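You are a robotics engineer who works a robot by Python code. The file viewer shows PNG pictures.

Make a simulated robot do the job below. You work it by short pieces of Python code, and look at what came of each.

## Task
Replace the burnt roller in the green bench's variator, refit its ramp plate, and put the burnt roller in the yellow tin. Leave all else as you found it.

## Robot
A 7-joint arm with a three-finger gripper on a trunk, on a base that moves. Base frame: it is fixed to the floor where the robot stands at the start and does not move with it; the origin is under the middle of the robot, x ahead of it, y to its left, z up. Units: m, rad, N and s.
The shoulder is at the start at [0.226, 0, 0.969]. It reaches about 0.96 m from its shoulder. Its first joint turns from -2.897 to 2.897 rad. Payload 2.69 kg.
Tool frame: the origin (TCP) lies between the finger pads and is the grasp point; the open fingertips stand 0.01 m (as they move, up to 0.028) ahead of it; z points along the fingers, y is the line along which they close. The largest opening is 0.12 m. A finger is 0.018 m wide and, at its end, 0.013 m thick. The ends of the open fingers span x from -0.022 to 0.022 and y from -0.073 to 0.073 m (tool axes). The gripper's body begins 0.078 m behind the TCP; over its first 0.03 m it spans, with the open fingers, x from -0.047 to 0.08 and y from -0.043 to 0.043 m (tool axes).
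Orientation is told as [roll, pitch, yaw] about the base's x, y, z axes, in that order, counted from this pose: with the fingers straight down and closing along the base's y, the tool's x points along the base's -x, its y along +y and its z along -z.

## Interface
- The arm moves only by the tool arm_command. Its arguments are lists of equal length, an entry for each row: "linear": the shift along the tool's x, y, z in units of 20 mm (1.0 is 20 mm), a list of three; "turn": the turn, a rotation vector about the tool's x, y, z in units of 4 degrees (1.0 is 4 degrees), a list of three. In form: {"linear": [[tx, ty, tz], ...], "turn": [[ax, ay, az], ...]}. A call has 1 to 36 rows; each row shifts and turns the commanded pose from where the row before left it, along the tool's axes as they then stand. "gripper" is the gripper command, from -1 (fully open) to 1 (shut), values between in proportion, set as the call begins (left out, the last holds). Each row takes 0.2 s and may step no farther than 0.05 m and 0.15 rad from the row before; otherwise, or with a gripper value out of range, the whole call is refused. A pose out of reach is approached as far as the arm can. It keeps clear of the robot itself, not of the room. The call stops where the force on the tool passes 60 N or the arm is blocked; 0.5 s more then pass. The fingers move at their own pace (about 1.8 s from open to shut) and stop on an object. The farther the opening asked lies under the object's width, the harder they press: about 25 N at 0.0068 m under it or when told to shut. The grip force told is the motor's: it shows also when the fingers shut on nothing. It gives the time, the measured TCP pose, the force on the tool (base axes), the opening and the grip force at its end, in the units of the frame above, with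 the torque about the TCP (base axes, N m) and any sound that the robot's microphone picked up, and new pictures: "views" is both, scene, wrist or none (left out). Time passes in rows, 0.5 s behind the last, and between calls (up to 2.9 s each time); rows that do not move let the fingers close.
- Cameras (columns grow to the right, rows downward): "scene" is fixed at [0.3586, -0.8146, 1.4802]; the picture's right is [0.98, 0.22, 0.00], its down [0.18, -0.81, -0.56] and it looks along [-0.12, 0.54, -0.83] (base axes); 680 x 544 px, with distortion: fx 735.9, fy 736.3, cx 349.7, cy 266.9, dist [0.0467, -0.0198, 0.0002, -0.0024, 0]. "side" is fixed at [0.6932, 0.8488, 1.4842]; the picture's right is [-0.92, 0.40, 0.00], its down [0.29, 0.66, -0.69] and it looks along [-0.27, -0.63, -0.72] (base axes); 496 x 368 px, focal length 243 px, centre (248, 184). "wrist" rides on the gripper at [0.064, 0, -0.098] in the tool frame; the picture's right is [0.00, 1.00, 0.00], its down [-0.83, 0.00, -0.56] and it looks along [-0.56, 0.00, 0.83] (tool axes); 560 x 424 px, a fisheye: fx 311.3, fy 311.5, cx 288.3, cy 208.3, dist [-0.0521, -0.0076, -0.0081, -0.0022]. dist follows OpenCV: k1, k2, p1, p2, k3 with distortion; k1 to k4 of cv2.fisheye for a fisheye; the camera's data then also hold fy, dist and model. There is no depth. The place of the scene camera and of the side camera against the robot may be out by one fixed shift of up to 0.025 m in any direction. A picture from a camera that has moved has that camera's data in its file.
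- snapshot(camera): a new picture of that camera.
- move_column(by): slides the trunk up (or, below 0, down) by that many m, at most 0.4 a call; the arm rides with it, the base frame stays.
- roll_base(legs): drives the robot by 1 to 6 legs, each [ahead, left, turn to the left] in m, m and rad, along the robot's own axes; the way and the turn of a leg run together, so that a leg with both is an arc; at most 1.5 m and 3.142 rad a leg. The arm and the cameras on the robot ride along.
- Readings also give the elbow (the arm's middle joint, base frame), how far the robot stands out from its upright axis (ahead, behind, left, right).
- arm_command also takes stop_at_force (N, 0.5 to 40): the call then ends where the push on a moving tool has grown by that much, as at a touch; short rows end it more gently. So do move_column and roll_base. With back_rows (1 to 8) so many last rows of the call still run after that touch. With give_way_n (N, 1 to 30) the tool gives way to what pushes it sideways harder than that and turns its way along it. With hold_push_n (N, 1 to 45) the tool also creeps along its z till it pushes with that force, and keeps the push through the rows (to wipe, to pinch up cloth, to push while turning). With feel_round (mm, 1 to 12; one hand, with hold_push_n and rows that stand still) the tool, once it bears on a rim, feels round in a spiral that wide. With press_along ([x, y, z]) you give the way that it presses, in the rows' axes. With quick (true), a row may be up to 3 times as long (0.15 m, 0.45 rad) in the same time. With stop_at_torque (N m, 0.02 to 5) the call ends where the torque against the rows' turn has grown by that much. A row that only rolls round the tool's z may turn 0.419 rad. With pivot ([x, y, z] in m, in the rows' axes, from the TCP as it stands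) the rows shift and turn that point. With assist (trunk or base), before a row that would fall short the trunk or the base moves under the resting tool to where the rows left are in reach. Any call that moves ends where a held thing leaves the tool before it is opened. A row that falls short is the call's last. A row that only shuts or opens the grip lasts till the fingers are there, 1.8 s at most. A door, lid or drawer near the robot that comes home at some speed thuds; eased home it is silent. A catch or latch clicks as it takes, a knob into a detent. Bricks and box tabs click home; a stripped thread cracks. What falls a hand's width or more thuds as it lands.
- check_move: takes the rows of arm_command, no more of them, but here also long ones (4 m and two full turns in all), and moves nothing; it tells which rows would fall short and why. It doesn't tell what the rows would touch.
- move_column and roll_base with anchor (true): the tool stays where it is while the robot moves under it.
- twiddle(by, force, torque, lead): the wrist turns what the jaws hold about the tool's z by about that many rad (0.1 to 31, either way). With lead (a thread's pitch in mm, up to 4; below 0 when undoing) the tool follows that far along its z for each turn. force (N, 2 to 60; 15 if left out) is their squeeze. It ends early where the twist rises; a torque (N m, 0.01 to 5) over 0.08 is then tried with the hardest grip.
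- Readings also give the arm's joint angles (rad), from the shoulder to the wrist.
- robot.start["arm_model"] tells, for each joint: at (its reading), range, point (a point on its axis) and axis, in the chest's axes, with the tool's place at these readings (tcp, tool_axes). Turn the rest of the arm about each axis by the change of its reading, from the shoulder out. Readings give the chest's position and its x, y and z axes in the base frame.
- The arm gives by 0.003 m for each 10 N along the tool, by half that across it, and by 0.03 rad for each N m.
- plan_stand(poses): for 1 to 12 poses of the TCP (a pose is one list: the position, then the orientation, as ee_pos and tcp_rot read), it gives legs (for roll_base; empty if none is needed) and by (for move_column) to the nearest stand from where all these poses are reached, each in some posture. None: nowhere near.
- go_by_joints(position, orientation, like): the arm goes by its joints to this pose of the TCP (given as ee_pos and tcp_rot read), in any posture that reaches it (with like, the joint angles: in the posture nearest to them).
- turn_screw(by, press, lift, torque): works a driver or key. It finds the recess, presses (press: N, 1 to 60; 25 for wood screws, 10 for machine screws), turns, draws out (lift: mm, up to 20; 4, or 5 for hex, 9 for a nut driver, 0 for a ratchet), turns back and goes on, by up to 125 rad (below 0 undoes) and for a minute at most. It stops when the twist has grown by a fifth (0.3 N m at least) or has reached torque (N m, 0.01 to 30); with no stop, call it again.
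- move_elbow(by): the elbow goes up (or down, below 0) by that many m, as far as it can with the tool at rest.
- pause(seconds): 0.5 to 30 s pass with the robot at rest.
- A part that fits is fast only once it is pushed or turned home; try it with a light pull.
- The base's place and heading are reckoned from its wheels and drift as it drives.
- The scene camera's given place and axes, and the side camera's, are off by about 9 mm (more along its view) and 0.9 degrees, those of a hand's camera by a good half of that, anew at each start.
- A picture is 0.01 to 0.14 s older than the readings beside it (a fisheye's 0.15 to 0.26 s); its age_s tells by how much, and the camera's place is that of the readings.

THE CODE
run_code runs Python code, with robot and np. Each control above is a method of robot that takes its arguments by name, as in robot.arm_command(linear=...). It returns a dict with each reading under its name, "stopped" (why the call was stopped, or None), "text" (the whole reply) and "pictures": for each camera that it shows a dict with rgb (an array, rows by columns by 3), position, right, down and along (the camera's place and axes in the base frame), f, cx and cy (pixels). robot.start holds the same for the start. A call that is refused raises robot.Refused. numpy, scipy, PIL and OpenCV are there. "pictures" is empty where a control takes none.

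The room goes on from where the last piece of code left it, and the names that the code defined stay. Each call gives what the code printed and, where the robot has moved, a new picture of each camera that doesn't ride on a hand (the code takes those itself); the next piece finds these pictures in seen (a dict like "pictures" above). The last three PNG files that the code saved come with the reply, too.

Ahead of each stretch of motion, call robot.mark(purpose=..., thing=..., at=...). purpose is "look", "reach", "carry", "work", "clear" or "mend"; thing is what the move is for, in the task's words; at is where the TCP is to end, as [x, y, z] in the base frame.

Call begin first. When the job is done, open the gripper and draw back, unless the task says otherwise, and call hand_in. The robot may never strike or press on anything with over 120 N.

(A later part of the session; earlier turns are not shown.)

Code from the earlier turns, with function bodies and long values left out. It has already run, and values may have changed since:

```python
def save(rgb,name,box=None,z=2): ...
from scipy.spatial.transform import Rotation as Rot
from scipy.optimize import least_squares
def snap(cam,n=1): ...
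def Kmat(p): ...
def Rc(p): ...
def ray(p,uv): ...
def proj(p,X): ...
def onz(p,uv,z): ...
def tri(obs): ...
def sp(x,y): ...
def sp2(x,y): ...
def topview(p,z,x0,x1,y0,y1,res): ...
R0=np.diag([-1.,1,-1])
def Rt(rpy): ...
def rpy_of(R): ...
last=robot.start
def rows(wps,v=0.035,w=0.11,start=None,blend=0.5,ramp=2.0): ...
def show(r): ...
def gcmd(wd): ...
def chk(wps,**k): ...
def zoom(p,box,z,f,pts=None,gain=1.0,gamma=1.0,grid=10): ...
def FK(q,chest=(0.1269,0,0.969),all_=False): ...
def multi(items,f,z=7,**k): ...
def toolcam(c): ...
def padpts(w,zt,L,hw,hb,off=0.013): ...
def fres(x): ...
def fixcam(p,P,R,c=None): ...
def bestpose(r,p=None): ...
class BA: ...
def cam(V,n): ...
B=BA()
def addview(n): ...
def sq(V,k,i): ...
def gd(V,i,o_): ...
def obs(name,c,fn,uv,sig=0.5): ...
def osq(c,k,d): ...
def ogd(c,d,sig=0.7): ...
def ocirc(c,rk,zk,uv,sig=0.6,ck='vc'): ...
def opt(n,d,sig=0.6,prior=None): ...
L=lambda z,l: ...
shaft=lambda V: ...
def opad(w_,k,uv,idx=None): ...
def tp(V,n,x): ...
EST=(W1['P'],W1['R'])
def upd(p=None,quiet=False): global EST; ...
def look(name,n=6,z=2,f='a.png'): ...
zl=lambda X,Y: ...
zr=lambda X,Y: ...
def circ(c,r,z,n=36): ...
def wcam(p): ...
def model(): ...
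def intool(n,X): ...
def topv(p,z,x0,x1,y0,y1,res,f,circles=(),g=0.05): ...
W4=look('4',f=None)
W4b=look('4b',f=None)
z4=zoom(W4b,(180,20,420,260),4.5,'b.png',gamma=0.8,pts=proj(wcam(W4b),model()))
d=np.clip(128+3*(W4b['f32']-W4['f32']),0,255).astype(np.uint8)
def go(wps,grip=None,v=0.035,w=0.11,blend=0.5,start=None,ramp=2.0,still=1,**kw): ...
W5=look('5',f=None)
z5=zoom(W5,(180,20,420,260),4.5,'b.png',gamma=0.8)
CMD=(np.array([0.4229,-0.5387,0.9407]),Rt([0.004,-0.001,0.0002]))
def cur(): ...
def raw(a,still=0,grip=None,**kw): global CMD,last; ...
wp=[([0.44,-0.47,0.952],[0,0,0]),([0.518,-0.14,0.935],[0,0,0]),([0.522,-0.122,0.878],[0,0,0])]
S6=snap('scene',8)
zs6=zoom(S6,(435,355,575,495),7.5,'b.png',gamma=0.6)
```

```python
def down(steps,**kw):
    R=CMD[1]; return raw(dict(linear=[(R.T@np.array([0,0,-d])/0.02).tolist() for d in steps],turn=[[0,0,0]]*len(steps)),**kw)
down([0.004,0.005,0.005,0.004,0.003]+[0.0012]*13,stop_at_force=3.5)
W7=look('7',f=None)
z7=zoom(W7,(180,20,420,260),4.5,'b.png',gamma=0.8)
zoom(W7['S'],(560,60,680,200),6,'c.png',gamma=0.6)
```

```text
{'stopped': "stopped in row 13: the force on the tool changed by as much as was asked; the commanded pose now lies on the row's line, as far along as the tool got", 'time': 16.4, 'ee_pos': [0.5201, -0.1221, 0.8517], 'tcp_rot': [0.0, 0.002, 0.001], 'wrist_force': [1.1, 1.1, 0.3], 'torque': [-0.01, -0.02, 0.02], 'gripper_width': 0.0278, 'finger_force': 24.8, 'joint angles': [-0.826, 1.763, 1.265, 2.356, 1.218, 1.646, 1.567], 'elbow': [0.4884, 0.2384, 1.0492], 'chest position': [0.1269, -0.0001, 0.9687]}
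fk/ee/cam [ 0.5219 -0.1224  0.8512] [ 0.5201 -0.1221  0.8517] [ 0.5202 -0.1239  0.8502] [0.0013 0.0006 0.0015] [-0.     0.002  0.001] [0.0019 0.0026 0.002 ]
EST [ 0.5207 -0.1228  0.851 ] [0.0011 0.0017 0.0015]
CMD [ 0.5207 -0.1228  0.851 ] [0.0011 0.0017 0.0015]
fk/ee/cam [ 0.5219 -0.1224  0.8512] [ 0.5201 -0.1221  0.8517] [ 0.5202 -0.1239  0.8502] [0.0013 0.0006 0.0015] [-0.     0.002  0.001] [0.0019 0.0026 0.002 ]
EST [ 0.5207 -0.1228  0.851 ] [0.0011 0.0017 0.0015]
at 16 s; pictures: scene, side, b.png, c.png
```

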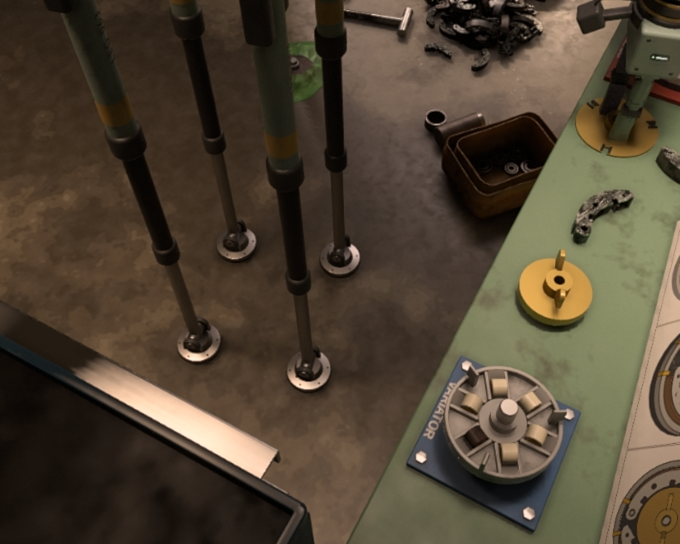

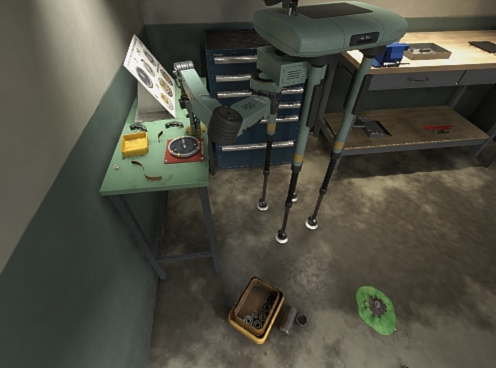

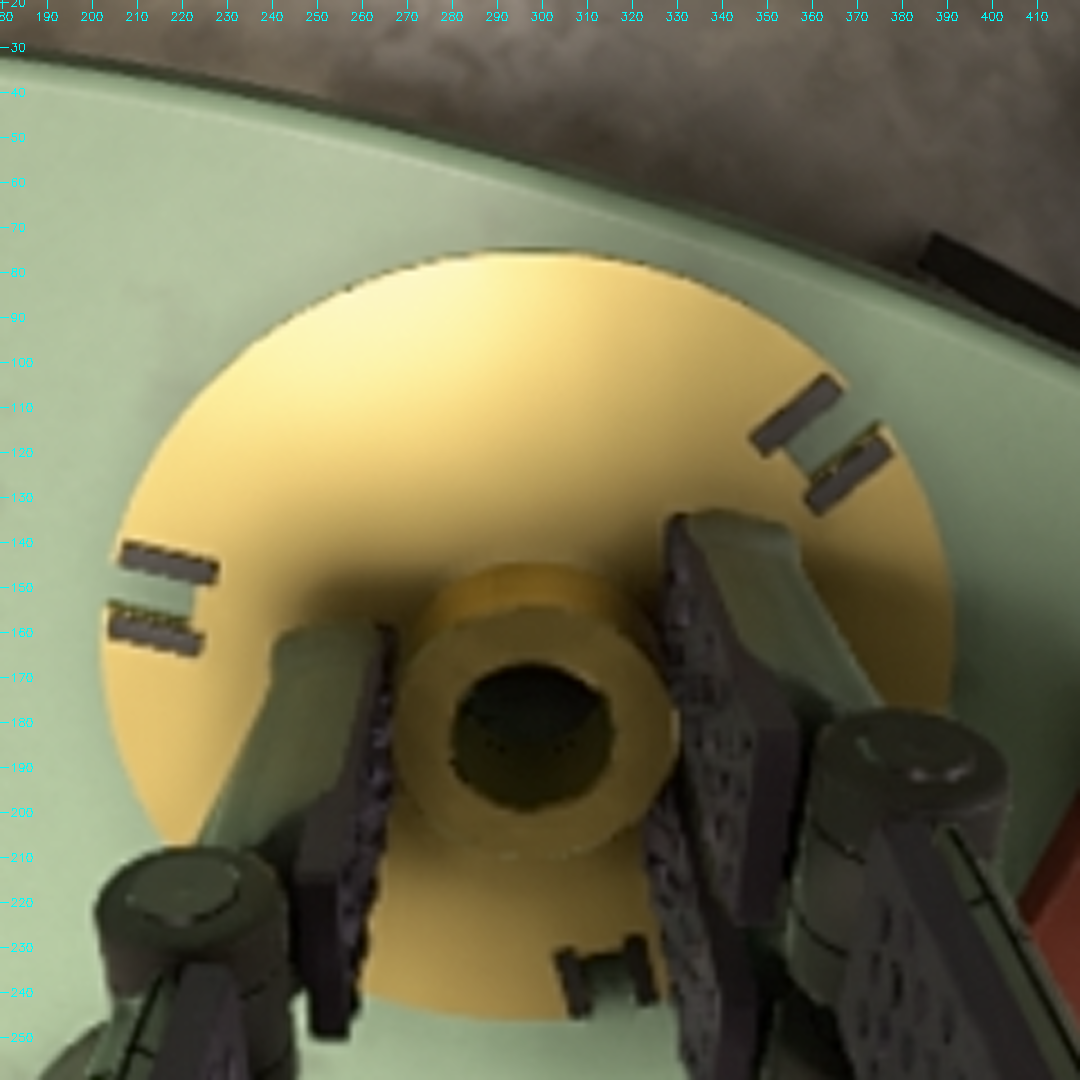

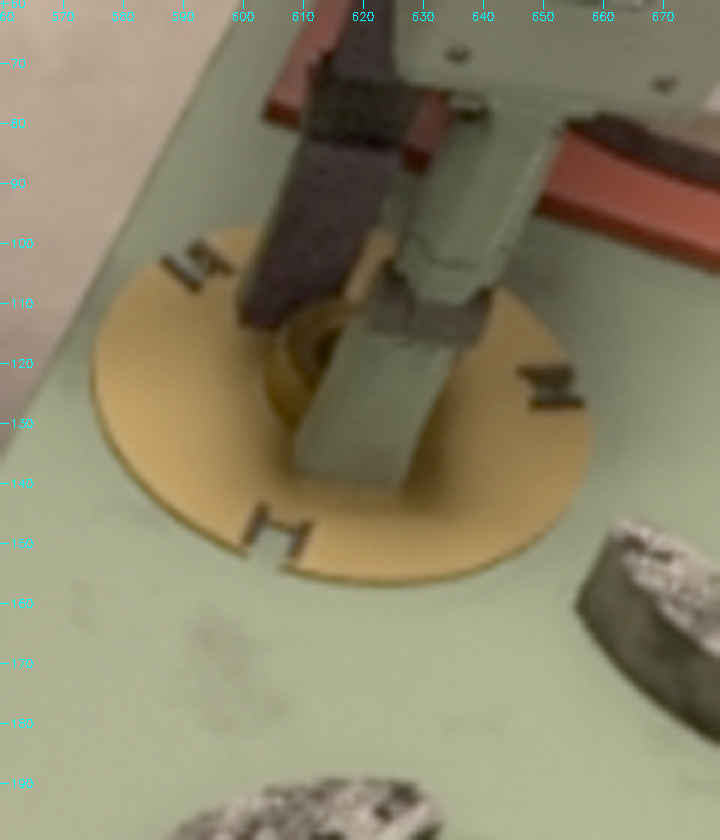

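```python
PPL=CMD
for n in '123': B.pr['p'+n]=(np.zeros(6),np.array([.0015,.0015,.002]+[.0015]*3))
addview('4');addview('5');addview('6');addview('7')
osq('4','bolt',{0:z4(268,105),1:z4(977,325)});osq('4','base',{0:z4(222,28),1:z4(1046,286),3:z4(66,764)})
obs('shaft','4',shaft,z4(533,760),0.4)
ogd('4',{(1,0):z4(822,475),(0,0):z4(605,988),(2,0):z4(173,618),(1,1):z4(900,416),(0,1):z4(618,1052),(2,1):z4(77,598)})
osq('5','bolt',{0:z5(291,100),1:z5(904,287)});osq('5','base',{0:z5(250,33),1:z5(967,251)})
opt('shoe',{'6':(37.5,128)},0.8)
opt('jb1',{'S':(615,71.3),'6':(439.5,151)},0.6);opt('jb2',{'1':(540,269.5),'6':(351,303.5)},0.8)
B.solve(['wc','sc','vc','bolt','base','shaft','hubr','hubt','hubb','plr','plt','guide','z48','p2','p1','p3','p4','p5','p6','jb1','jb2'])
print(intool('4',np.r_[B.v['vc'],B.v['hubb']]))
sc=cam(B.V,'S');sc['rgb']=S6['rgb'];sc['f32']=S6['f32']
vc=B.v['vc']
# circles about the axis: fit radius and height
def fitc(p,uv,z0=0.87):
    f=lambda x:np.linalg.norm(onz(p,uv,x[1])[:,:2]-vc,axis=1)-x[0]
    o=least_squares(f,[0.03,z0]);return o.x,o.fun.std()
print('rim out',fitc(sc,L(zs6,[(460,82),(640,120),(800,215),(905,350),(960,560),(900,760),(740,885),(560,922),(230,775),(110,610),(72,420),(130,245)])))
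print('rim in',fitc(sc,L(zs6,[(460,108),(640,147),(780,237),(880,365),(930,560),(875,745),(730,860),(560,893),(245,757),(135,600),(102,420),(155,262)])))
print('boss',fitc(sc,L(zs6,[(330,470),(370,365),(450,324),(650,385),(692,500),(660,600),(590,655),(440,645),(360,570)])))
print('shoulder top',fitc(sc,L(zs6,[(418,440),(440,510),(480,545),(530,556),(580,545),(612,522)])))
print('shoulder bot',fitc(sc,L(zs6,[(406,480),(430,545),(480,583),(530,592),(580,575)])))
print('shaft bot',fitc(sc,L(zs6,[(459,440),(475,495),(525,520),(570,508)])))
print('shaft top',fitc(sc,L(zs6,[(491,385),(555,328),(624,392),(560,453)])))
a0=B.v['guide'][0]+np.radians(30)
def loc(X,k):
    a=a0+k*np.pi/3; d=np.atleast_2d(X)[:,:2]-vc; return np.c_[d@[np.cos(a),np.sin(a)],d@[-np.sin(a),np.cos(a)],np.atleast_2d(X)[:,2]]
def wor(l,k):
    l=np.atleast_2d(l);a=a0+k*np.pi/3; return np.c_[vc+np.outer(l[:,0],[np.cos(a),np.sin(a)])+np.outer(l[:,1],[-np.sin(a),np.cos(a)]),l[:,2]]
ends={(0,1):(770,237),(0,-1):(868,358),(1,1):(381,125),(1,-1):(533,123),(2,1):(115,375),(2,-1):(180,253),(3,1):(240,752),(3,-1):(150,627),(4,1):(641,882),(4,-1):(485,882),(5,1):(917,610),(5,-1):(861,746)}
o=least_squares(lambda x:np.concatenate([proj(sc,wor([x[0],sg*x[1],x[2]],k))[0]-zs6(*uv) for (k,sg),uv in ends.items()]),[0.046,0.009,0.866]);print('walls',o.x,o.fun.std())
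zr_=zoom(S6,(455,410,505,460),20,'a.png',gamma=0.5,grid=5)
zq_=zoom(S6,(495,415,555,475),17,'b.png',gamma=0.7,grid=5)
```

```text
wc [ 6.4 -3.9 -9.1  1.  -1.8 -4.8] +- [0.7 0.2 1.2 1.9 1.5 1.1]
sc [-13.7  16.2 -17.  -10.2   2.6  -3. ] +- [1.8 1.7 2.2 2.3 2.2 2.3]
p1 [-1.2  2.5  1.1  1.4  1.1  0.5] +- [0.5 0.5 0.7 1.5 1.6 1.2]
vc [ 423.2 -539. ] +- [0.9 0.5]
bolt [ 50.1 828.8] +- [0.2 1.6]
base [ 59.6 824.6] +- [0.2 1.6]
shaft [  8.  892.5] +- [10.   1.5]
hubr [14.9] +- [0.1]
hubt [888.8] +- [1.5]
hubb [877.1] +- [1.5]
plr [48.4] +- [0.2]
plt [876.6] +- [1.5]
guide [243.1  39.7  50.  882. ] +- [2.4 0.2 0.2 1.5]
p2 [ 0.8  0.9  1.2  0.3  0.2 -0.2] +- [0.5 0.5 0.7 1.3 1.4 1.2]
z48 [27.5] +- [0.5]
p3 [ 0.5  0.7  2.1  0.3 -0.  -0.5] +- [0.5 0.5 0.6 1.3 1.4 1.3]
p4 [ 0.7  0.1 -0.6  0.  -0.3 -0.1] +- [0.5 0.5 0.6 1.1 1.2 1.1]
p5 [-0.7 -0.4 -1.  -0.2  0.1 -0.1] +- [0.5 0.5 0.8 1.2 1.2 1.1]
p6 [ 0.  -0.2  0.3 -0.2 -0.   0.1] +- [0.6 0.7 0.7 1.2 1.2 1.2]
jb1 [514.3 -36.1 827.5] +- [1.5 2.4 3.5]
jb2 [649.2 -74.5 827.6] +- [2.9 1.4 2.6]
{'bolt@S': 0.4, 'base@S': 0.7, 'shaft@S': 1.0, 'shaft@1': 1.3, 'hubt@S': 1.0, 'hubb@S': 0.4, 'plt@S': 0.6, 'gd@S': 0.8, 'bolt@1': 0.3, 'base@1': 0.7, 'hubt@1': 0.9, 'hubb@1': 0.6, 'plt@1': 1.0, 'gd@1': 0.8, 'bolt@0': 0.5, 'base@0': 0.7, 'hubb@0': 0.7, 'hubt@0': 0.9, 'plt@0': 0.5, 'nut@S': 0.2, 'nut@0': 0.3, 'nut@1': 0.1, 'shoe@S': 0.5, 'shoe@0': 1.2, 'shoe@1': 0.3, 'f1@S': 0.2, 'f1@0': 0.3, 'f2@S': 0.1, 'f2@0': 0.2, 'f3@S': 0.1, 'f3@0': 0.1, 'feet': 0.2, 'pad120': 0.5, 'pad60': 0.8, 'tip0@S': 0.6, 'tip1@S': 2.3, 'bolt@2': 0.3, 'base@2': 0.7, 'shaft@2': 0.6, 'hubt@2': 0.7, 'hubb@2': 0.8, 'plt@2': 0.8, 'gd@2': 1.1, 'nut@2': 0.5, 'pad48': 0.5, 'bolt@3': 0.4, 'base@3': 0.4, 'shaft@3': 0.5, 'hubt@3': 1.0, 'hubb@3': 1.1, 'plt@3': 1.0, 'gd@3': 0.4, 'bolt@4':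 0.5, 'base@4': 0.6, 'shaft@4': 0.3, 'gd@4': 0.6, 'bolt@5': 0.4, 'base@5': 0.6, 'shoe@6': 0.3, 'jb1@S': 0.1, 'jb1@6': 0.1, 'jb2@1': 0.3, 'jb2@6': 0.1}
[0.0001 0.0005 0.0302]
rim out (array([0.0498, 0.8663]), np.float64(0.00042874290161235186))
rim in (array([0.0466, 0.8656]), np.float64(0.00038180955139747574))
boss (array([0.0207, 0.8647]), np.float64(0.0003925530781870131))
shoulder top (array([0.0116, 0.8731]), np.float64(0.00036507978066439406))
shoulder bot (array([0.0119, 0.8639]), np.float64(2.938850818529063e-05))
shaft bot (array([0.0075, 0.8737]), np.float64(0.00021251246444664332))
shaft top (array([0.0073, 0.8932]), np.float64(7.945246467618278e-05))
walls [0.045  0.0087 0.8642] 0.39632008133638663
at 16 s; pictures: a.png, b.png
```

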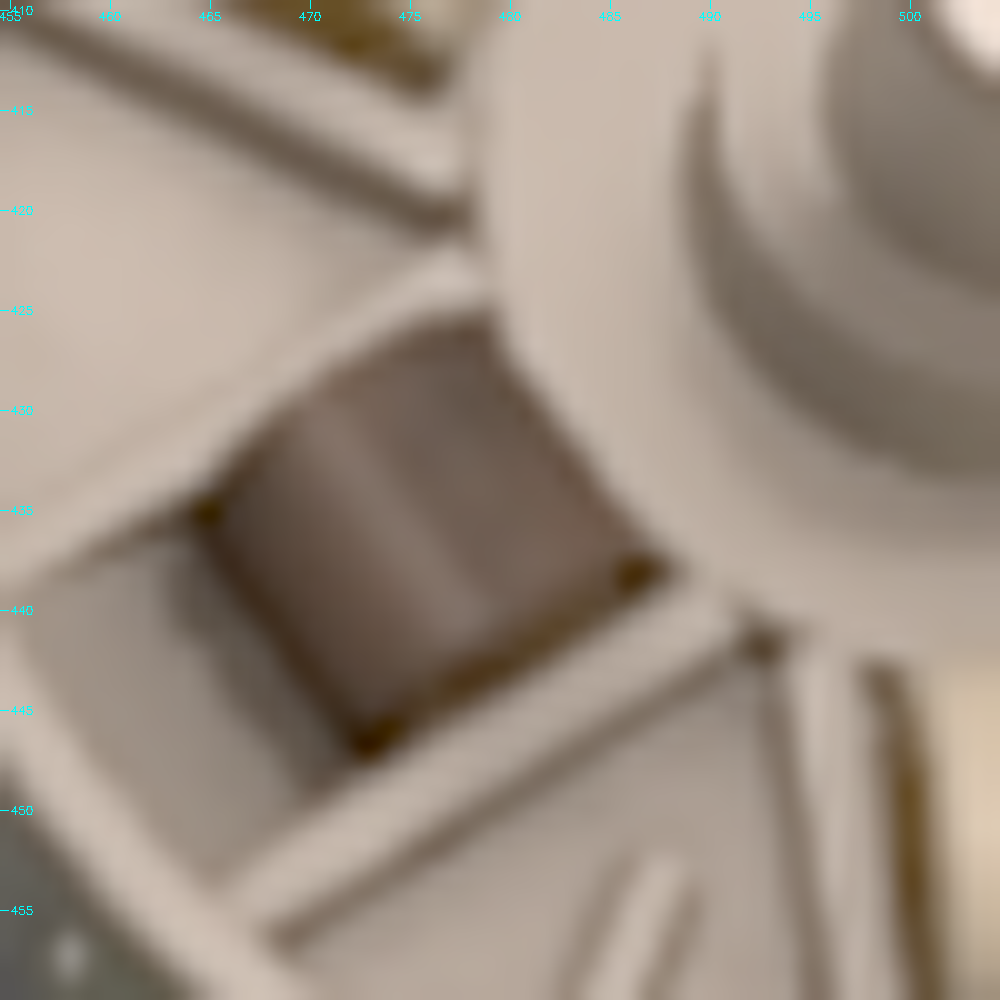

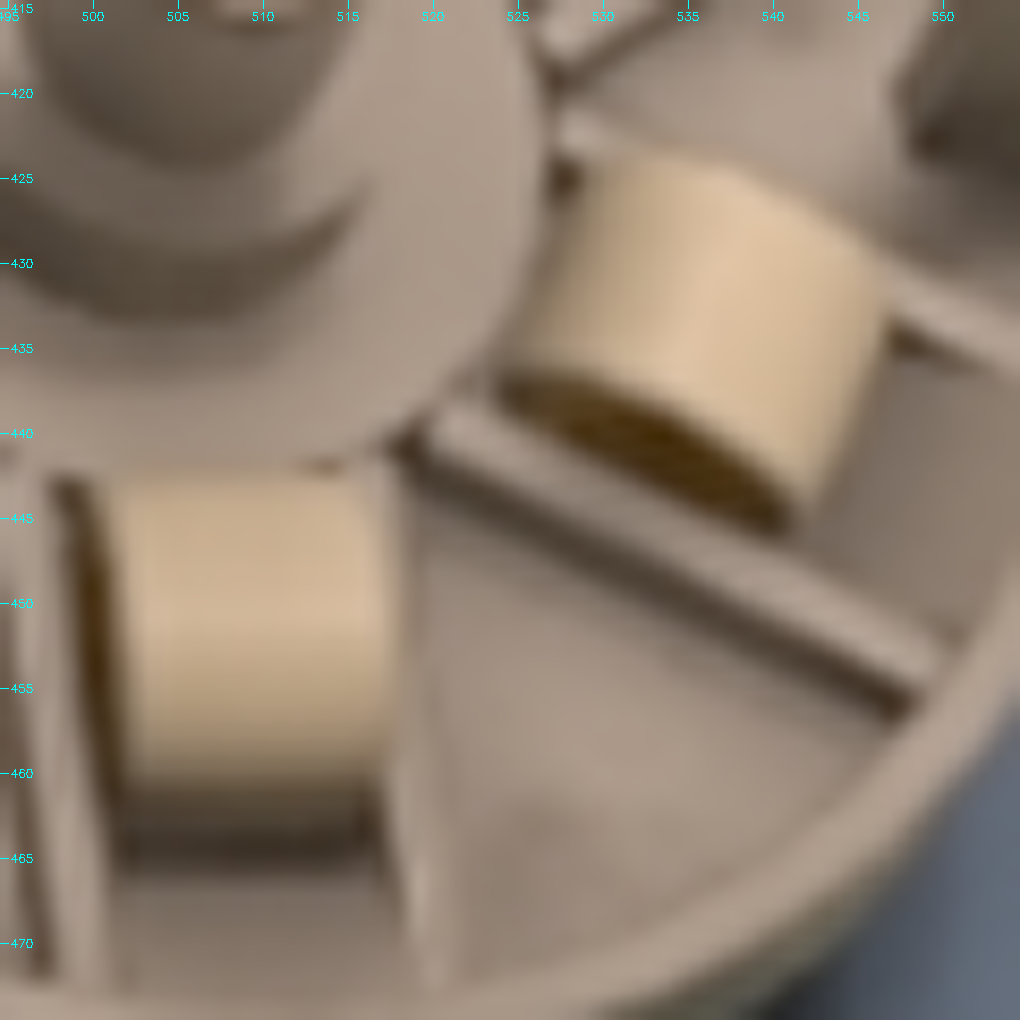

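```python
def arc(k,rc,zc,R,t,n=200,lo=-20,hi=200):
    a=np.radians(np.linspace(lo,hi,n)); return wor(np.c_[rc+R*np.cos(a),np.full(n,t),zc+R*np.sin(a)],k)
def sdist(poly,pts):
    out=[]
    for q in np.array(pts):
        i=np.argmin(np.linalg.norm(poly[:-1]-q,axis=1)); t=poly[i+1]-poly[i]; t=t/np.linalg.norm(t); e=q-poly[i]; out.append(e[0]*t[1]-e[1]*t[0])
    return np.array(out)
def sil(p,k,rc,zc,R,uv):
    A=wor([rc,0,zc],k)[0]; ax=wor([rc,1,zc],k)[0]-A; d=ray(p,uv); n=np.cross(d,ax); n/=np.linalg.norm(n,axis=1)[:,None]
    return (np.abs(n@(A-p['position']))-R)*p['f']/np.linalg.norm(A-p['position'])
AR={(5,-1):L(zq_,[(520,368),(560,368),(640,392),(720,440),(780,495)]),(5,1):L(zq_,[(660,146),(740,165),(820,215),(875,270)]),
(4,-1):L(zq_,[(95,500),(110,560),(120,660),(128,760)]),(4,1):L(zq_,[(360,495),(385,550),(402,650),(392,750)]),
(2,1):L(zs6,[(210,371),(240,378),(280,402),(305,427)]),(2,-1):L(zs6,[(260,282),(290,287),(330,312),(353,338)]),
(1,1):L(zs6,[(426,190),(432,250),(431,295)]),(1,-1):L(zs6,[(538,190),(546,230),(545,290)]),
(0,1):L(zs6,[(642,337),(680,300),(715,277)]),(0,-1):L(zs6,[(712,424),(745,392),(785,365)])}
SI={5:L(zq_,[(870,370),(830,470)]),2:L(zs6,[(220,325)]),1:L(zs6,[(480,177)]),0:L(zs6,[(765,315)]),4:L(zq_,[(260,815)])}
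def rr(x):
    rc,zc,R,Ln=x[:4];r=[]
    for (k,sg),uv in AR.items(): r.append(sdist(proj(sc,arc(k,rc,zc,R,sg*Ln/2+x[4+k],lo=5,hi=175)),uv))
    for k,uv in SI.items(): r.append(sil(sc,k,rc,zc,R,uv))
    return np.r_[np.concatenate(r)/0.4,x[4:]/0.0003,(rc-R-0.0207)/0.0003]
o=least_squares(rr,np.r_[0.03,0.864,0.009,0.0135,np.zeros(6)],x_scale=0.001,diff_step=None);print(o.x*1000,o.fun.std(),np.sqrt(np.diag(np.linalg.inv(o.jac.T@o.jac)))*1000)
rc,zc,RR,Ln=o.x[:4]
pts=np.concatenate([arc(k,rc,zc,RR,sg*Ln/2,13,0,180) for k in range(6) for sg in(-1,1)]+[[gd(B.v,i,j) for i in range(3) for j in(0,1)]])
zoom(S6,(435,355,575,495),7.5,'b.png',gamma=0.6,pts=proj(sc,pts))
zoom(S6,(455,415,505,470),19,'a.png',gamma=0.5,grid=5,pts=proj(sc,pts))
multi([(W4b,(230,145,280,215)),(W7,(230,145,280,215))],'c.png',z=12,gamma=0.6)
```

```text
[ 29.1184 865.2442   7.9992  12.9712  -0.0485   0.3238   0.2329  -0.
  -0.0982  -0.0645] 0.8246535105552224 [0.1258 0.1162 0.1339 0.1171 0.1302 0.1356 0.1527 0.3    0.1192 0.1434]
at 16 s; pictures: b.png, a.png, c.png
```

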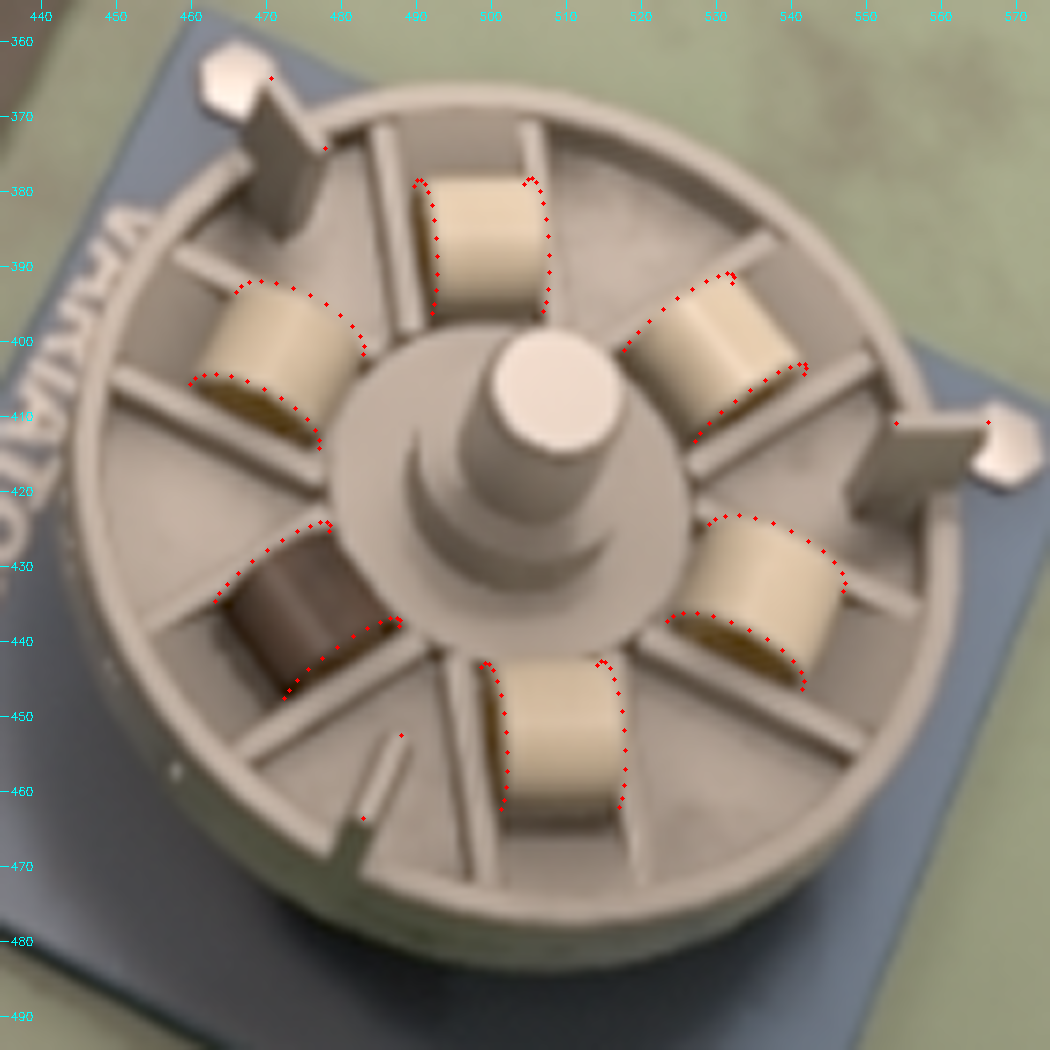

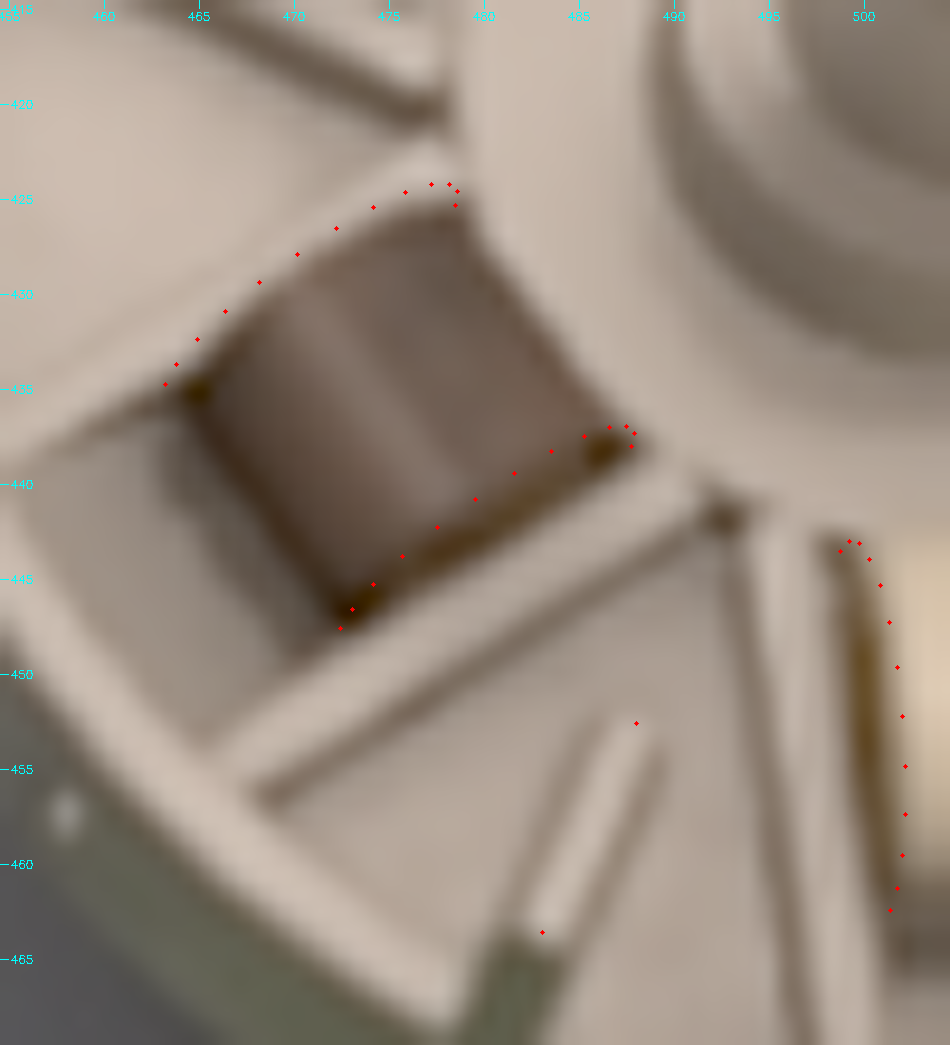

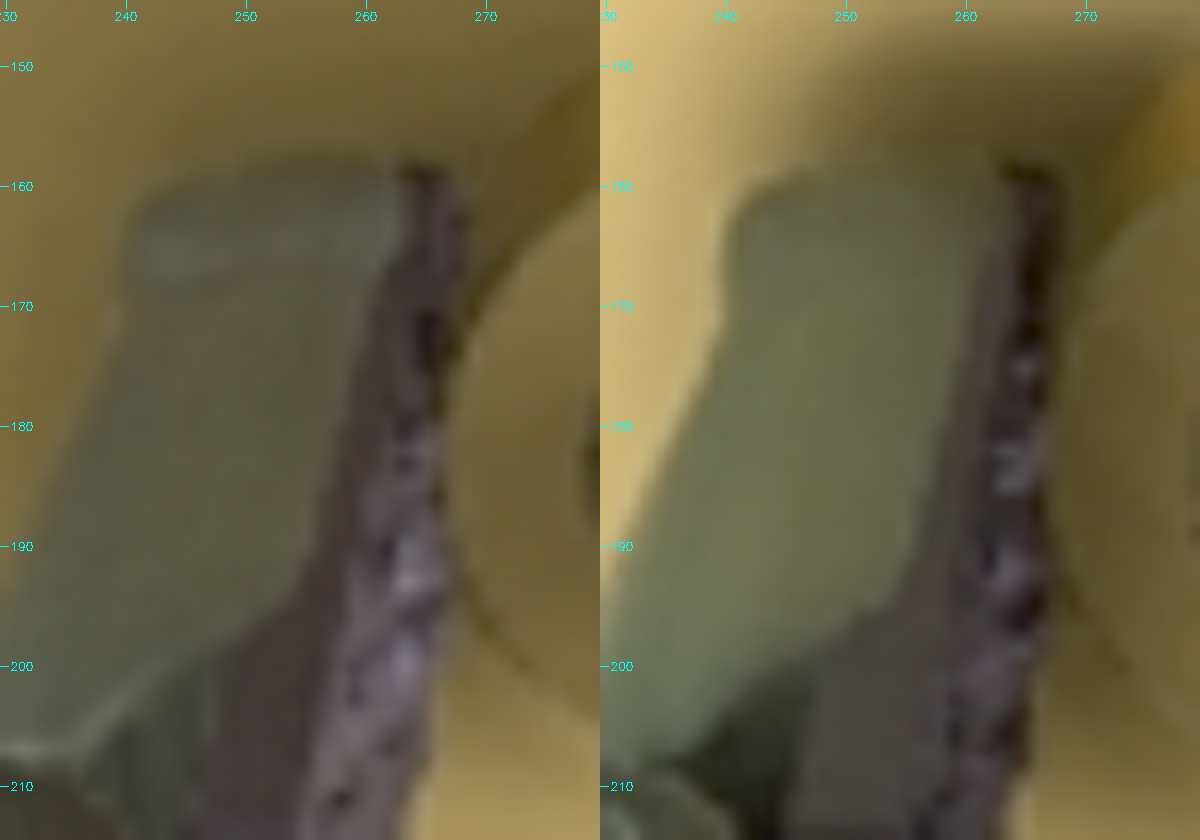

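```python
import time
def rz(P,a): c,s_=np.cos(a),np.sin(a);P=np.array(P,float);return np.c_[P[:,0]*c-P[:,1]*s_,P[:,0]*s_+P[:,1]*c,P[:,2]]
G=dict(Rb=7.3,rb=28.2,hb=-0.2,Lb=6.25,g0=39.7,gt=1.2,rim=1.7,floor=-5)
res_=0.2;gx=np.arange(-20,80,res_);gy=np.arange(-50,50,res_);GX,GY=np.meshgrid(gx,gy,indexing='ij')
def hmap(burnt=True,nb=True):
    r=np.hypot(GX,GY);H=np.where(r<49.8,G['floor'],-40.).astype(float)
    def up(m,h): np.maximum(H,np.where(m,h,-99),out=H)
    up((r>46.6)&(r<49.8),G['rim']);up(r<20.8,0.2);up(r<12,9.2);up(r<7.5,28.7)
    for k in range(6):
        a=k*np.pi/3;u=GX*np.cos(a)+GY*np.sin(a);t=-GX*np.sin(a)+GY*np.cos(a)
        up((u>0)&(r<47)&(abs(t)>7.5)&(abs(t)<10),0)
        if k and nb: up((abs(t)<6.5)&(abs(u-29)<8),0.9+np.sqrt(np.maximum(0,64-(u-29)**2)))
        if k==0 and burnt: up((abs(t)<G['Lb'])&(abs(u-G['rb'])<G['Rb']),G['hb']+np.sqrt(np.maximum(0,G['Rb']**2-(u-G['rb'])**2)))
    for a in np.radians([30,150,270]):
        u=GX*np.cos(a)+GY*np.sin(a);t=-GX*np.sin(a)+GY*np.cos(a);up((u>G['g0'])&(u<50)&(abs(t)<G['gt']),17.7)
    return H
H=hmap()
def fpts(th=13,d=0.75):
    xs=np.linspace(-9,9,25);ys=np.linspace(0,th,18);P=[(x,y,0) for x in xs for y in ys]
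    for z in np.r_[1:20:1.5,21:32:3]:
        P+=[(x,y,-z) for x in xs[::2] for y in(0,th)]+[(x,y,-z) for x in(-9,9) for y in ys[1:-1:2]]
    return np.array(P)
FP=fpts()
def fingers(w_): return np.r_[FP*[1,-1,1]+[0,-w_/2,0],FP+[13,w_/2,0],FP+[-13,w_/2,0]]
def Rloc(yaw,lr,lt): # lr: lean outward, lt: lean to +t ; yaw 0 = pair on +t side
    return Rot.from_rotvec(np.radians([-lt,lr,0])).as_matrix()@Rot.from_euler('z',yaw,degrees=True).as_matrix()@R0
def drop(Pw,x,y,H_):
    i=((Pw[:,0]+x+20)/res_+.5).astype(int).clip(0,499);j=((Pw[:,1]+y+50)/res_+.5).astype(int).clip(0,499);e=H_[i,j]-Pw[:,2];k=e.argmax();return e[k],Pw[k]+[x,y,e[k]]
aa=np.linspace(0,2*np.pi,60,endpoint=False)
def disc(t): return np.concatenate([np.c_[G['rb']+q*np.cos(aa),np.full(60,t),G['hb']+q*np.sin(aa)] for q in(G['Rb'],G['Rb']-1.2,G['Rb']-2.5)])
def qual(R,p):
    sg=np.sign(R[1,1]);A=(disc(-sg*G['Lb'])-p)@R;Bp=(disc(sg*G['Lb'])-p)@R
    qa=np.minimum(-A[:,2],9-abs(A[:,0])).max();qb=np.minimum(-Bp[:,2],9-abs(abs(Bp[:,0])-13)).max();return qa,qb
def ev(v,e=0.7,H_=None,full=False):
    yaw,lr,lt,x,y,w_=v;R=Rloc(yaw,lr,lt);Pw=fingers(w_)@R.T;q=[]
    for dx,dy in((0,0),(e,e),(e,-e),(-e,e),(-e,-e)):
        z,c=drop(Pw,x+dx,y+dy,H if H_ is None else H_);qq=qual(R,np.array([x+dx,y+dy,z]));q.append(min(qq))
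        if full: print('   ',round(z,1),c.round(1),np.round(qq,1))
    return 0.7*min(q)+0.3*np.mean(q)
from scipy.optimize import differential_evolution as DE
t0=time.time()
for y0 in(0,180):
  for lim in(10,22):
    o=DE(lambda v:-ev(v)+0.3*max(0,np.degrees(np.arccos(abs(Rloc(*v[:3])[1,1])))-lim),[(y0-lim,y0+lim),(-25,35),(-lim,lim),(22,44),(-5,5),(13,24)],popsize=14,maxiter=60,seed=1,polish=False,tol=1e-3)
    print(y0,lim,o.x.round(1),round(-o.fun,2),time.time()-t0);ev(o.x,full=True)
```

```text
0 10 [-7.   8.9 -7.4 32.6 -0.7 15.5] 1.42 5.500021934509277
    3.9 [19.6 21.5  8.9] [3.2 1.5]
    3.9 [19.4 20.8  8.8] [3.2 1.6]
    3.6 [18.9 21.   8.8] [3.4 1.7]
    4.1 [19.6 21.4  8.9] [3.2 1.4]
    3.8 [18.9 20.8  8.8] [3.3 1.5]
0 22 [-13.4 -25.  -13.3  39.   -2.9  14.6] 1.88 10.3671293258667
    6.4 [32.5  6.2  5.6] [3.5 3.8]
    6.5 [29.9 -9.5  0. ] [3.2 4.2]
    8.0 [31.2  6.2  6.5] [2.1 2.5]
    6.5 [28.5 -9.5  0. ] [3.8 3.6]
    8.4 [29.8  6.2  6.9] [2.1 1.5]
180 10 [180.9  16.1   0.3  22.1  -2.   18.4] 1.13 15.360578060150146
    7.8 [18.8 20.2  8.6] [1.3 1.3]
    7.8 [ 44.1 -14.8   1.7] [1.2 1.1]
    7.8 [ 19.2 -22.7   8.9] [1.2 1.1]
    8.1 [18.9 20.9  8.7] [1.1 1.2]
    7.8 [ 17.9 -23.5   8.9] [1.4 1.5]
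180 22 [182.2  16.5   0.2  22.2  -1.5  18.5] 0.87 20.316332578659058
    8.1 [ 44.2 -22.9   1.7] [1.1 1. ]
    8.1 [ 44.8 -21.4   1.7] [0.9 0.8]
    8.1 [ 44.8 -21.3   1.7] [0.9 0.8]
    8.3 [19.2 21.3  8.9] [1. 1.]
    8.1 [ 43.5 -23.6   1.7] [1.2 1.2]
at 16 s; pictures: none, as the robot has not moved
```

```python
def fpts(th=13):
    xs=np.linspace(-9,9,19);ys=np.linspace(0,th,14);P=[(x,y,0) for x in xs for y in ys]
    for z in np.r_[1:20:1.5,21:48:2.5]:
        t=th+max(0,z-15)*0.08;P+=[(x,y,-z) for x in xs[::3] for y in(0,t)]+[(x,y,-z) for x in(-9,9) for y in np.linspace(0,t,7)[1:-1]]
    return np.array(P)
FP=fpts();t0=time.time();RES=[]
for y0 in(0,180):
  for lim in(8,15,25):
    for lrr in((-55,-20),(-20,5),(5,45)):
        if y0==180 and lim==8: continue
        o=DE(lambda v:-ev(v)+0.5*max(0,np.degrees(np.arccos(abs(Rloc(*v[:3])[1,1])))-lim),[(y0-lim,y0+lim),lrr,(-lim,lim),(18,46),(-6,6),(13,24)],popsize=18,maxiter=90,seed=2,polish=False,tol=1e-3,mutation=(0.4,0.9),recombination=0.9)
        RES.append(o.x);print(y0,lim,o.x.round(1),round(-o.fun,2),round(ev(o.x,0),2),round(time.time()-t0))
        if time.time()-t0>170: break
```

```text
0 8 [ -5.4 -20.   -5.1  37.8  -5.   13.3] -0.32 -0.27 7
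0 8 [ 1.6  5.  -6.5 36.4  0.2 14.5] 0.92 1.01 15
0 8 [-5.6 10.  -6.2 33.4 -0.6 15.1] 1.5 1.55 20
0 15 [-10.4 -46.5  -7.7  36.6   0.8  18.6] -1.32 -0.95 28
0 15 [ 4.3  3.8 -7.2 38.3  0.7 14.8] 0.97 1.04 37
0 15 [-13.    5.   -1.8  40.3  -2.9  13.1] 0.14 0.14 46
0 25 [-10.4 -42.1 -18.7  38.    1.2  23.8] 1.45 1.76 53
0 25 [-15.7 -20.  -13.9  39.8  -3.2  14.2] 1.77 2.58 61
0 25 [ -7.6   6.9 -11.3  33.1  -0.3  15.9] 2.2 2.25 67
180 15 [195.  -41.8   0.   44.1  -2.6  13.2] 0.3 0.26 74
180 15 [187.8 -20.    9.5  41.4  -3.5  13.8] 0.04 0.09 82
180 15 [180.5  16.5   0.1  21.3  -4.2  22.2] 1.25 1.33 86
180 25 [205.  -48.9  -0.3  44.7  -2.4  13. ] 0.41 0.33 94
180 25 [200.1 -17.3   8.3  46.   -2.4  14.4] 0.18 0.22 102
180 25 [170.6  44.   20.5  18.1  -5.8  16.6] 0.15 0.17 110
at 16 s; pictures: none, as the robot has not moved
```

```python
from numpy.lib.stride_tricks import sliding_window_view as swv
from scipy.ndimage import minimum_filter,uniform_filter
NX,NY=56,26;X0,Y0=20,-6;st=2
def prep(H_): 
    Hs=(H_*10).round().astype(np.int16); return [[swv(np.ascontiguousarray(Hs[a::2,b::2]),(NX,NY)) for b in(0,1)] for a in(0,1)]
xs_=X0+0.4*np.arange(NX);ys_=Y0+0.4*np.arange(NY);XX,YY=np.meshgrid(xs_,ys_,indexing='ij')
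def dropmap(Pw,SW):
    i=((Pw[:,0]+X0+20)/res_+.5).astype(int).clip(0,499-2*NX);j=((Pw[:,1]+Y0+50)/res_+.5).astype(int).clip(0,499-2*NY);z=(Pw[:,2]*10).round().astype(np.int16);o=np.full((NX,NY),-999,np.int16)
    for a in(0,1):
        for b in(0,1):
            m=(i%2==a)&(j%2==b)
            if m.any(): o=np.maximum(o,(SW[a][b][i[m]//2,j[m]//2]-z[m,None,None]).max(0))
    return o/10
a2=np.radians(np.arange(15,166,10))
def disc2(t): return np.concatenate([np.c_[G['rb']+q*np.cos(a2),np.full(len(a2),t),G['hb']+q*np.sin(a2)] for q in(G['Rb'],)])
def qmap(R,Z):
    p=np.stack([XX,YY,Z],-1)@R;sg=np.sign(R[1,1]);A=disc2(-sg*G['Lb'])@R;Bp=disc2(sg*G['Lb'])@R
    qa=np.minimum(p[...,2,None]-A[:,2],9-abs(A[:,0]-p[...,0,None])).max(-1);qb=np.minimum(p[...,2,None]-Bp[:,2],9-abs(abs(Bp[:,0]-p[...,0,None])-13)).max(-1);return np.minimum(qa,qb)
def grid(yaws,lrs,lts,ws,SW):
    out=[]
    for w_ in ws:
        F=fingers(w_)
        for yaw in yaws:
            for lr in lrs:
                for lt in lts:
                    R=Rloc(yaw,lr,lt);mis=np.degrees(np.arccos(min(1,abs(R[1,1]))))
                    if mis>32: continue
                    Pw=F@R.T;Pw=Pw[Pw[:,2]<26];Z=dropmap(Pw,SW);Q=qmap(R,Z);S=0.6*minimum_filter(Q,5,mode='nearest')+0.4*uniform_filter(Q,5,mode='nearest');k=np.unravel_index(S.argmax(),S.shape)
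                    out.append([S[k],Q[k],mis,yaw,lr,lt,xs_[k[0]],ys_[k[1]],w_,Z[k]])
    return np.array(out)
SW=prep(H);t0=time.time()
GA=grid(range(-28,9,4),range(-44,30,4),range(-28,5,4),(15,17,19.5),SW);print(time.time()-t0)
def top(GA,n=5):
    for lim in(6,10,15,20,25,32):
        g=GA[GA[:,2]<=lim];print(lim);print(g[np.argsort(-g[:,0])[:n]].round(1))
top(GA)
GB=grid(range(165,206,5),range(-40,41,5),range(-20,21,5),(15,17.5),SW);print(time.time()-t0);top(GB,2)
```

```text
8.204124212265015
6
[[ 0.7  0.9  4.   0.   8.  -4.  35.6 -1.2 17.   4.7]
 [ 0.7  0.8  5.3 -4.  12.  -4.  33.2 -1.6 17.   4.8]
 [ 0.6  0.7  5.5 -4.   8.  -4.  34.  -2.8 19.5  5. ]
 [ 0.6  0.7  5.5 -4.   8.  -4.  34.  -1.6 17.   5.1]
 [ 0.6  0.8  5.5 -4.   8.  -4.  34.  -0.4 15.   5.1]]
10
[[ 0.7  0.9  4.   0.   8.  -4.  35.6 -1.2 17.   4.7]
 [ 0.7  0.8  5.3 -4.  12.  -4.  33.2 -1.6 17.   4.8]
 [ 0.7  1.   8.8 -4.   4.  -8.  33.2 -0.4 15.   4.7]
 [ 0.6  0.7  5.5 -4.   8.  -4.  34.  -2.8 19.5  5. ]
 [ 0.6  0.7  5.5 -4.   8.  -4.  34.  -1.6 17.   5.1]]
15
[[  1.7   1.7  13.9  -8.    8.  -12.   32.8  -0.4  17.    3.1]
 [  1.6   1.7  14.2  -8.    4.  -12.   33.2  -0.4  17.    3.5]
 [  1.1   1.8  12.5  -4.    4.  -12.   32.8  -0.4  15.    3.4]
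 [  1.1   1.4  10.9  -8.    8.   -8.   32.8  -0.8  17.    3.9]
 [  0.9   1.3  14.4  -8.    0.  -12.   33.2  -0.4  17.    4.3]]
20
[[  1.7   1.7  13.9  -8.    8.  -12.   32.8  -0.4  17.    3.1]
 [  1.6   1.7  14.2  -8.    4.  -12.   33.2  -0.4  17.    3.5]
 [  1.1   2.1  19.5 -16.  -28.   -8.   38.   -4.   15.    8.7]
 [  1.1   1.8  12.5  -4.    4.  -12.   32.8  -0.4  15.    3.4]
 [  1.1   1.2  18.5 -12.  -24.  -12.   39.2  -6.   19.5   8.4]]
25
[[  1.7   1.7  13.9  -8.    8.  -12.   32.8  -0.4  17.    3.1]
 [  1.6   1.7  14.2  -8.    4.  -12.   33.2  -0.4  17.    3.5]
 [  1.6   2.3  25.  -16.  -28.  -16.   39.6  -4.   15.    7.7]
 [  1.3   2.2  22.  -16.  -28.  -12.   38.4  -4.   15.    8.2]
 [  1.3   2.   24.7 -16.  -24.  -16.   38.8  -3.6  15.    7.4]]
32
[[  1.7   1.7  13.9  -8.    8.  -12.   32.8  -0.4  17.    3.1]
 [  1.6   1.7  14.2  -8.    4.  -12.   33.2  -0.4  17.    3.5]
 [  1.6   2.3  25.  -16.  -28.  -16.   39.6  -4.   15.    7.7]
 [  1.4   1.7  28.5 -24.  -20.  -12.   39.6  -6.   15.    7.1]
 [  1.3   2.   28.2 -20.  -28.  -16.   40.   -4.8  15.    8. ]]
12.442503213882446
6
[[  0.7   1.2   0.  180.   15.    0.   21.2  -1.6  17.5   7.9]
 [  0.7   1.2   0.  180.   25.    0.   20.    0.4  17.5   9.3]]
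10
[[  0.7   1.2   0.  180.   15.    0.   21.2  -1.6  17.5   7.9]
 [  0.7   1.2   0.  180.   25.    0.   20.    0.4  17.5   9.3]]
15
[[  0.7   1.2   0.  180.   15.    0.   21.2  -1.6  17.5   7.9]
 [  0.7   1.2   0.  180.   25.    0.   20.    0.4  17.5   9.3]]
20
[[  0.7   1.2   0.  180.   15.    0.   21.2  -1.6  17.5   7.9]
 [  0.7   1.2   0.  180.   25.    0.   20.    0.4  17.5   9.3]]
25
[[  0.7   1.2   0.  180.   15.    0.   21.2  -1.6  17.5   7.9]
 [  0.7   1.2   0.  180.   25.    0.   20.    0.4  17.5   9.3]]
32
[[  0.7   1.2   0.  180.   15.    0.   21.2  -1.6  17.5   7.9]
 [  0.7   1.2   0.  180.   25.    0.   20.    0.4  17.5   9.3]]
at 16 s; pictures: none, as the robot has not moved
```

```python
def qmap(R,Z,both=False):
    p=np.stack([XX,YY,Z],-1)@R;sg=np.sign(R[1,1]);A=np.array([G['rb'],-sg*G['Lb'],G['hb']])@R-p;Bp=np.array([G['rb'],sg*G['Lb'],G['hb']])@R-p
    qa=G['Rb']-np.hypot(np.maximum(0,A[...,2]),np.maximum(0,abs(A[...,0])-9));qb=G['Rb']-np.hypot(np.maximum(0,Bp[...,2]),np.maximum(0,abs(abs(Bp[...,0])-13)-9))
    return (qa,qb) if both else np.minimum(qa,qb)
FPbox=fpts()
def rounded(P,r=2.5,th=12.5):
    P=P*[1,th/13,1];lo=np.array([-9+r,-99,-99]);hi=np.array([9-r,th-r,-r]);C=np.clip(P,lo,hi);d=P-C;n=np.linalg.norm(d,axis=1);m=(n>r)&(P[:,1]>3)&(P[:,2]>-15);P[m]=C[m]+d[m]/n[m,None]*r;return P
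FPr=rounded(FPbox.copy())
for nm,F in(('box',FPbox),('round',FPr)):
    FP=F;X0=22;xs_=X0+0.4*np.arange(NX);XX,YY=np.meshgrid(xs_,ys_,indexing='ij')
    GA=grid(range(-18,9,2),list(range(-36,-4,4))+list(range(-4,20,2)),range(-20,3,2),(15.5,17),SW);print('=====',nm,'A');top(GA,3)
    X0=17;xs_=X0+0.4*np.arange(NX);XX,YY=np.meshgrid(xs_,ys_,indexing='ij')
    GB=grid(range(162,200,3),range(-6,36,3),range(-15,16,3),(15.5,17),SW);print('=====',nm,'B');top(GB,1)
```

```text
===== box A
6
[[ 0.9  1.   5.4 -4.  10.  -4.  33.6 -1.6 17.   4.7]
 [ 0.9  1.   5.4 -4.  10.  -4.  33.2 -0.8 15.5  4.8]
 [ 0.9  1.   5.3 -4.  12.  -4.  33.2 -0.8 15.5  4.7]]
10
[[ 1.7  1.7  9.6 -6.   8.  -8.  33.2 -0.4 15.5  3.9]
 [ 1.7  1.8  9.6 -6.  10.  -8.  33.2 -0.4 15.5  3.6]
 [ 1.5  1.6  8.1 -6.  10.  -6.  32.8 -0.8 15.5  4.1]]
15
[[  2.3   2.3  12.3  -8.    8.  -10.   32.8  -0.8  17.    3. ]
 [  2.2   2.3  11.3  -6.    8.  -10.   32.8  -0.4  15.5   3.1]
 [  2.1   2.2  13.   -6.    8.  -12.   32.   -0.4  15.5   3.1]]
20
[[  2.3   2.3  12.3  -8.    8.  -10.   32.8  -0.8  17.    3. ]
 [  2.2   2.3  11.3  -6.    8.  -10.   32.8  -0.4  15.5   3.1]
 [  2.1   2.2  13.   -6.    8.  -12.   32.   -0.4  15.5   3.1]]
25
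[[  2.3   2.3  21.3 -18.  -28.   -8.   39.6  -6.   17.    8.9]
 [  2.3   2.8  23.8 -18.  -28.  -12.   40.   -6.   17.    8.1]
 [  2.3   3.1  25.  -16.  -28.  -16.   40.4  -4.4  15.5   8.1]]
32
[[  2.3   2.3  21.3 -18.  -28.   -8.   39.6  -6.   17.    8.9]
 [  2.3   2.8  23.8 -18.  -28.  -12.   40.   -6.   17.    8.1]
 [  2.3   3.1  25.  -16.  -28.  -16.   40.4  -4.4  15.5   8.1]]
===== box B
6
[[  2.    2.4   3.8 177.   21.   -3.   19.4  -0.8  17.    7.7]]
10
[[  2.    2.4   3.8 177.   21.   -3.   19.4  -0.8  17.    7.7]]
15
[[  2.    2.4   3.8 177.   21.   -3.   19.4  -0.8  17.    7.7]]
20
[[  2.    2.4   3.8 177.   21.   -3.   19.4  -0.8  17.    7.7]]
25
[[  2.    2.4   3.8 177.   21.   -3.   19.4  -0.8  17.    7.7]]
32
[[  2.    2.4   3.8 177.   21.   -3.   19.4  -0.8  17.    7.7]]
===== round A
6
[[ 2.1  2.7  6.   0.   8.  -6.  33.2 -0.4 15.5  3.1]
 [ 2.   2.3  6.   0.   8.  -6.  32.8 -0.8 17.   3.5]
 [ 1.9  2.   6.   0.  10.  -6.  32.8  0.  15.5  3.7]]
10
[[  2.5   2.8  10.    0.    6.  -10.   32.8   0.4  15.5   2.9]
 [  2.5   2.9   8.    0.    8.   -8.   32.8   0.   15.5   2.8]
 [  2.4   2.6   8.1  -2.    8.   -8.   32.8  -0.4  15.5   3. ]]
15
[[  2.9   4.2  14.3 -12.  -20.   -6.   40.   -2.8  15.5   5.6]
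 [  2.9   3.8  14.4 -12.  -24.   -6.   39.6  -3.6  17.    6.7]
 [  2.8   3.6  14.6 -12.  -28.   -6.   38.8  -3.6  17.    8. ]]
20
[[  4.1   4.7  18.5 -12.  -24.  -12.   39.6  -2.4  15.5   5.9]
 [  4.    5.   19.  -14.  -28.  -10.   39.2  -2.8  15.5   6.4]
 [  4.    4.8  19.  -14.  -28.  -10.   39.2  -3.6  17.    6.3]]
25
[[  4.2   4.7  20.7 -16.  -28.  -10.   38.4  -3.6  17.    6.4]
 [  4.1   4.7  18.5 -12.  -24.  -12.   39.6  -2.4  15.5   5.9]
 [  4.1   4.9  22.7 -18.  -32.  -10.   39.2  -3.6  15.5   7.1]]
32
[[  4.2   4.7  20.7 -16.  -28.  -10.   38.4  -3.6  17.    6.4]
 [  4.1   4.7  18.5 -12.  -24.  -12.   39.6  -2.4  15.5   5.9]
 [  4.1   4.9  22.7 -18.  -32.  -10.   39.2  -3.6  15.5   7.1]]
===== round B
6
[[  2.7   3.6   3.9 177.   18.   -3.   19.4  -0.8  17.    6. ]]
10
[[  2.7   3.6   3.9 177.   18.   -3.   19.4  -0.8  17.    6. ]]
15
[[  2.7   3.6   3.9 177.   18.   -3.   19.4  -0.8  17.    6. ]]
20
[[  2.7   3.6   3.9 177.   18.   -3.   19.4  -0.8  17.    6. ]]
25
[[  2.7   3.6   3.9 177.   18.   -3.   19.4  -0.8  17.    6. ]]
32
[[  2.7   3.6   3.9 177.   18.   -3.   19.4  -0.8  17.    6. ]]
at 16 s; pictures: none, as the robot has not moved
```

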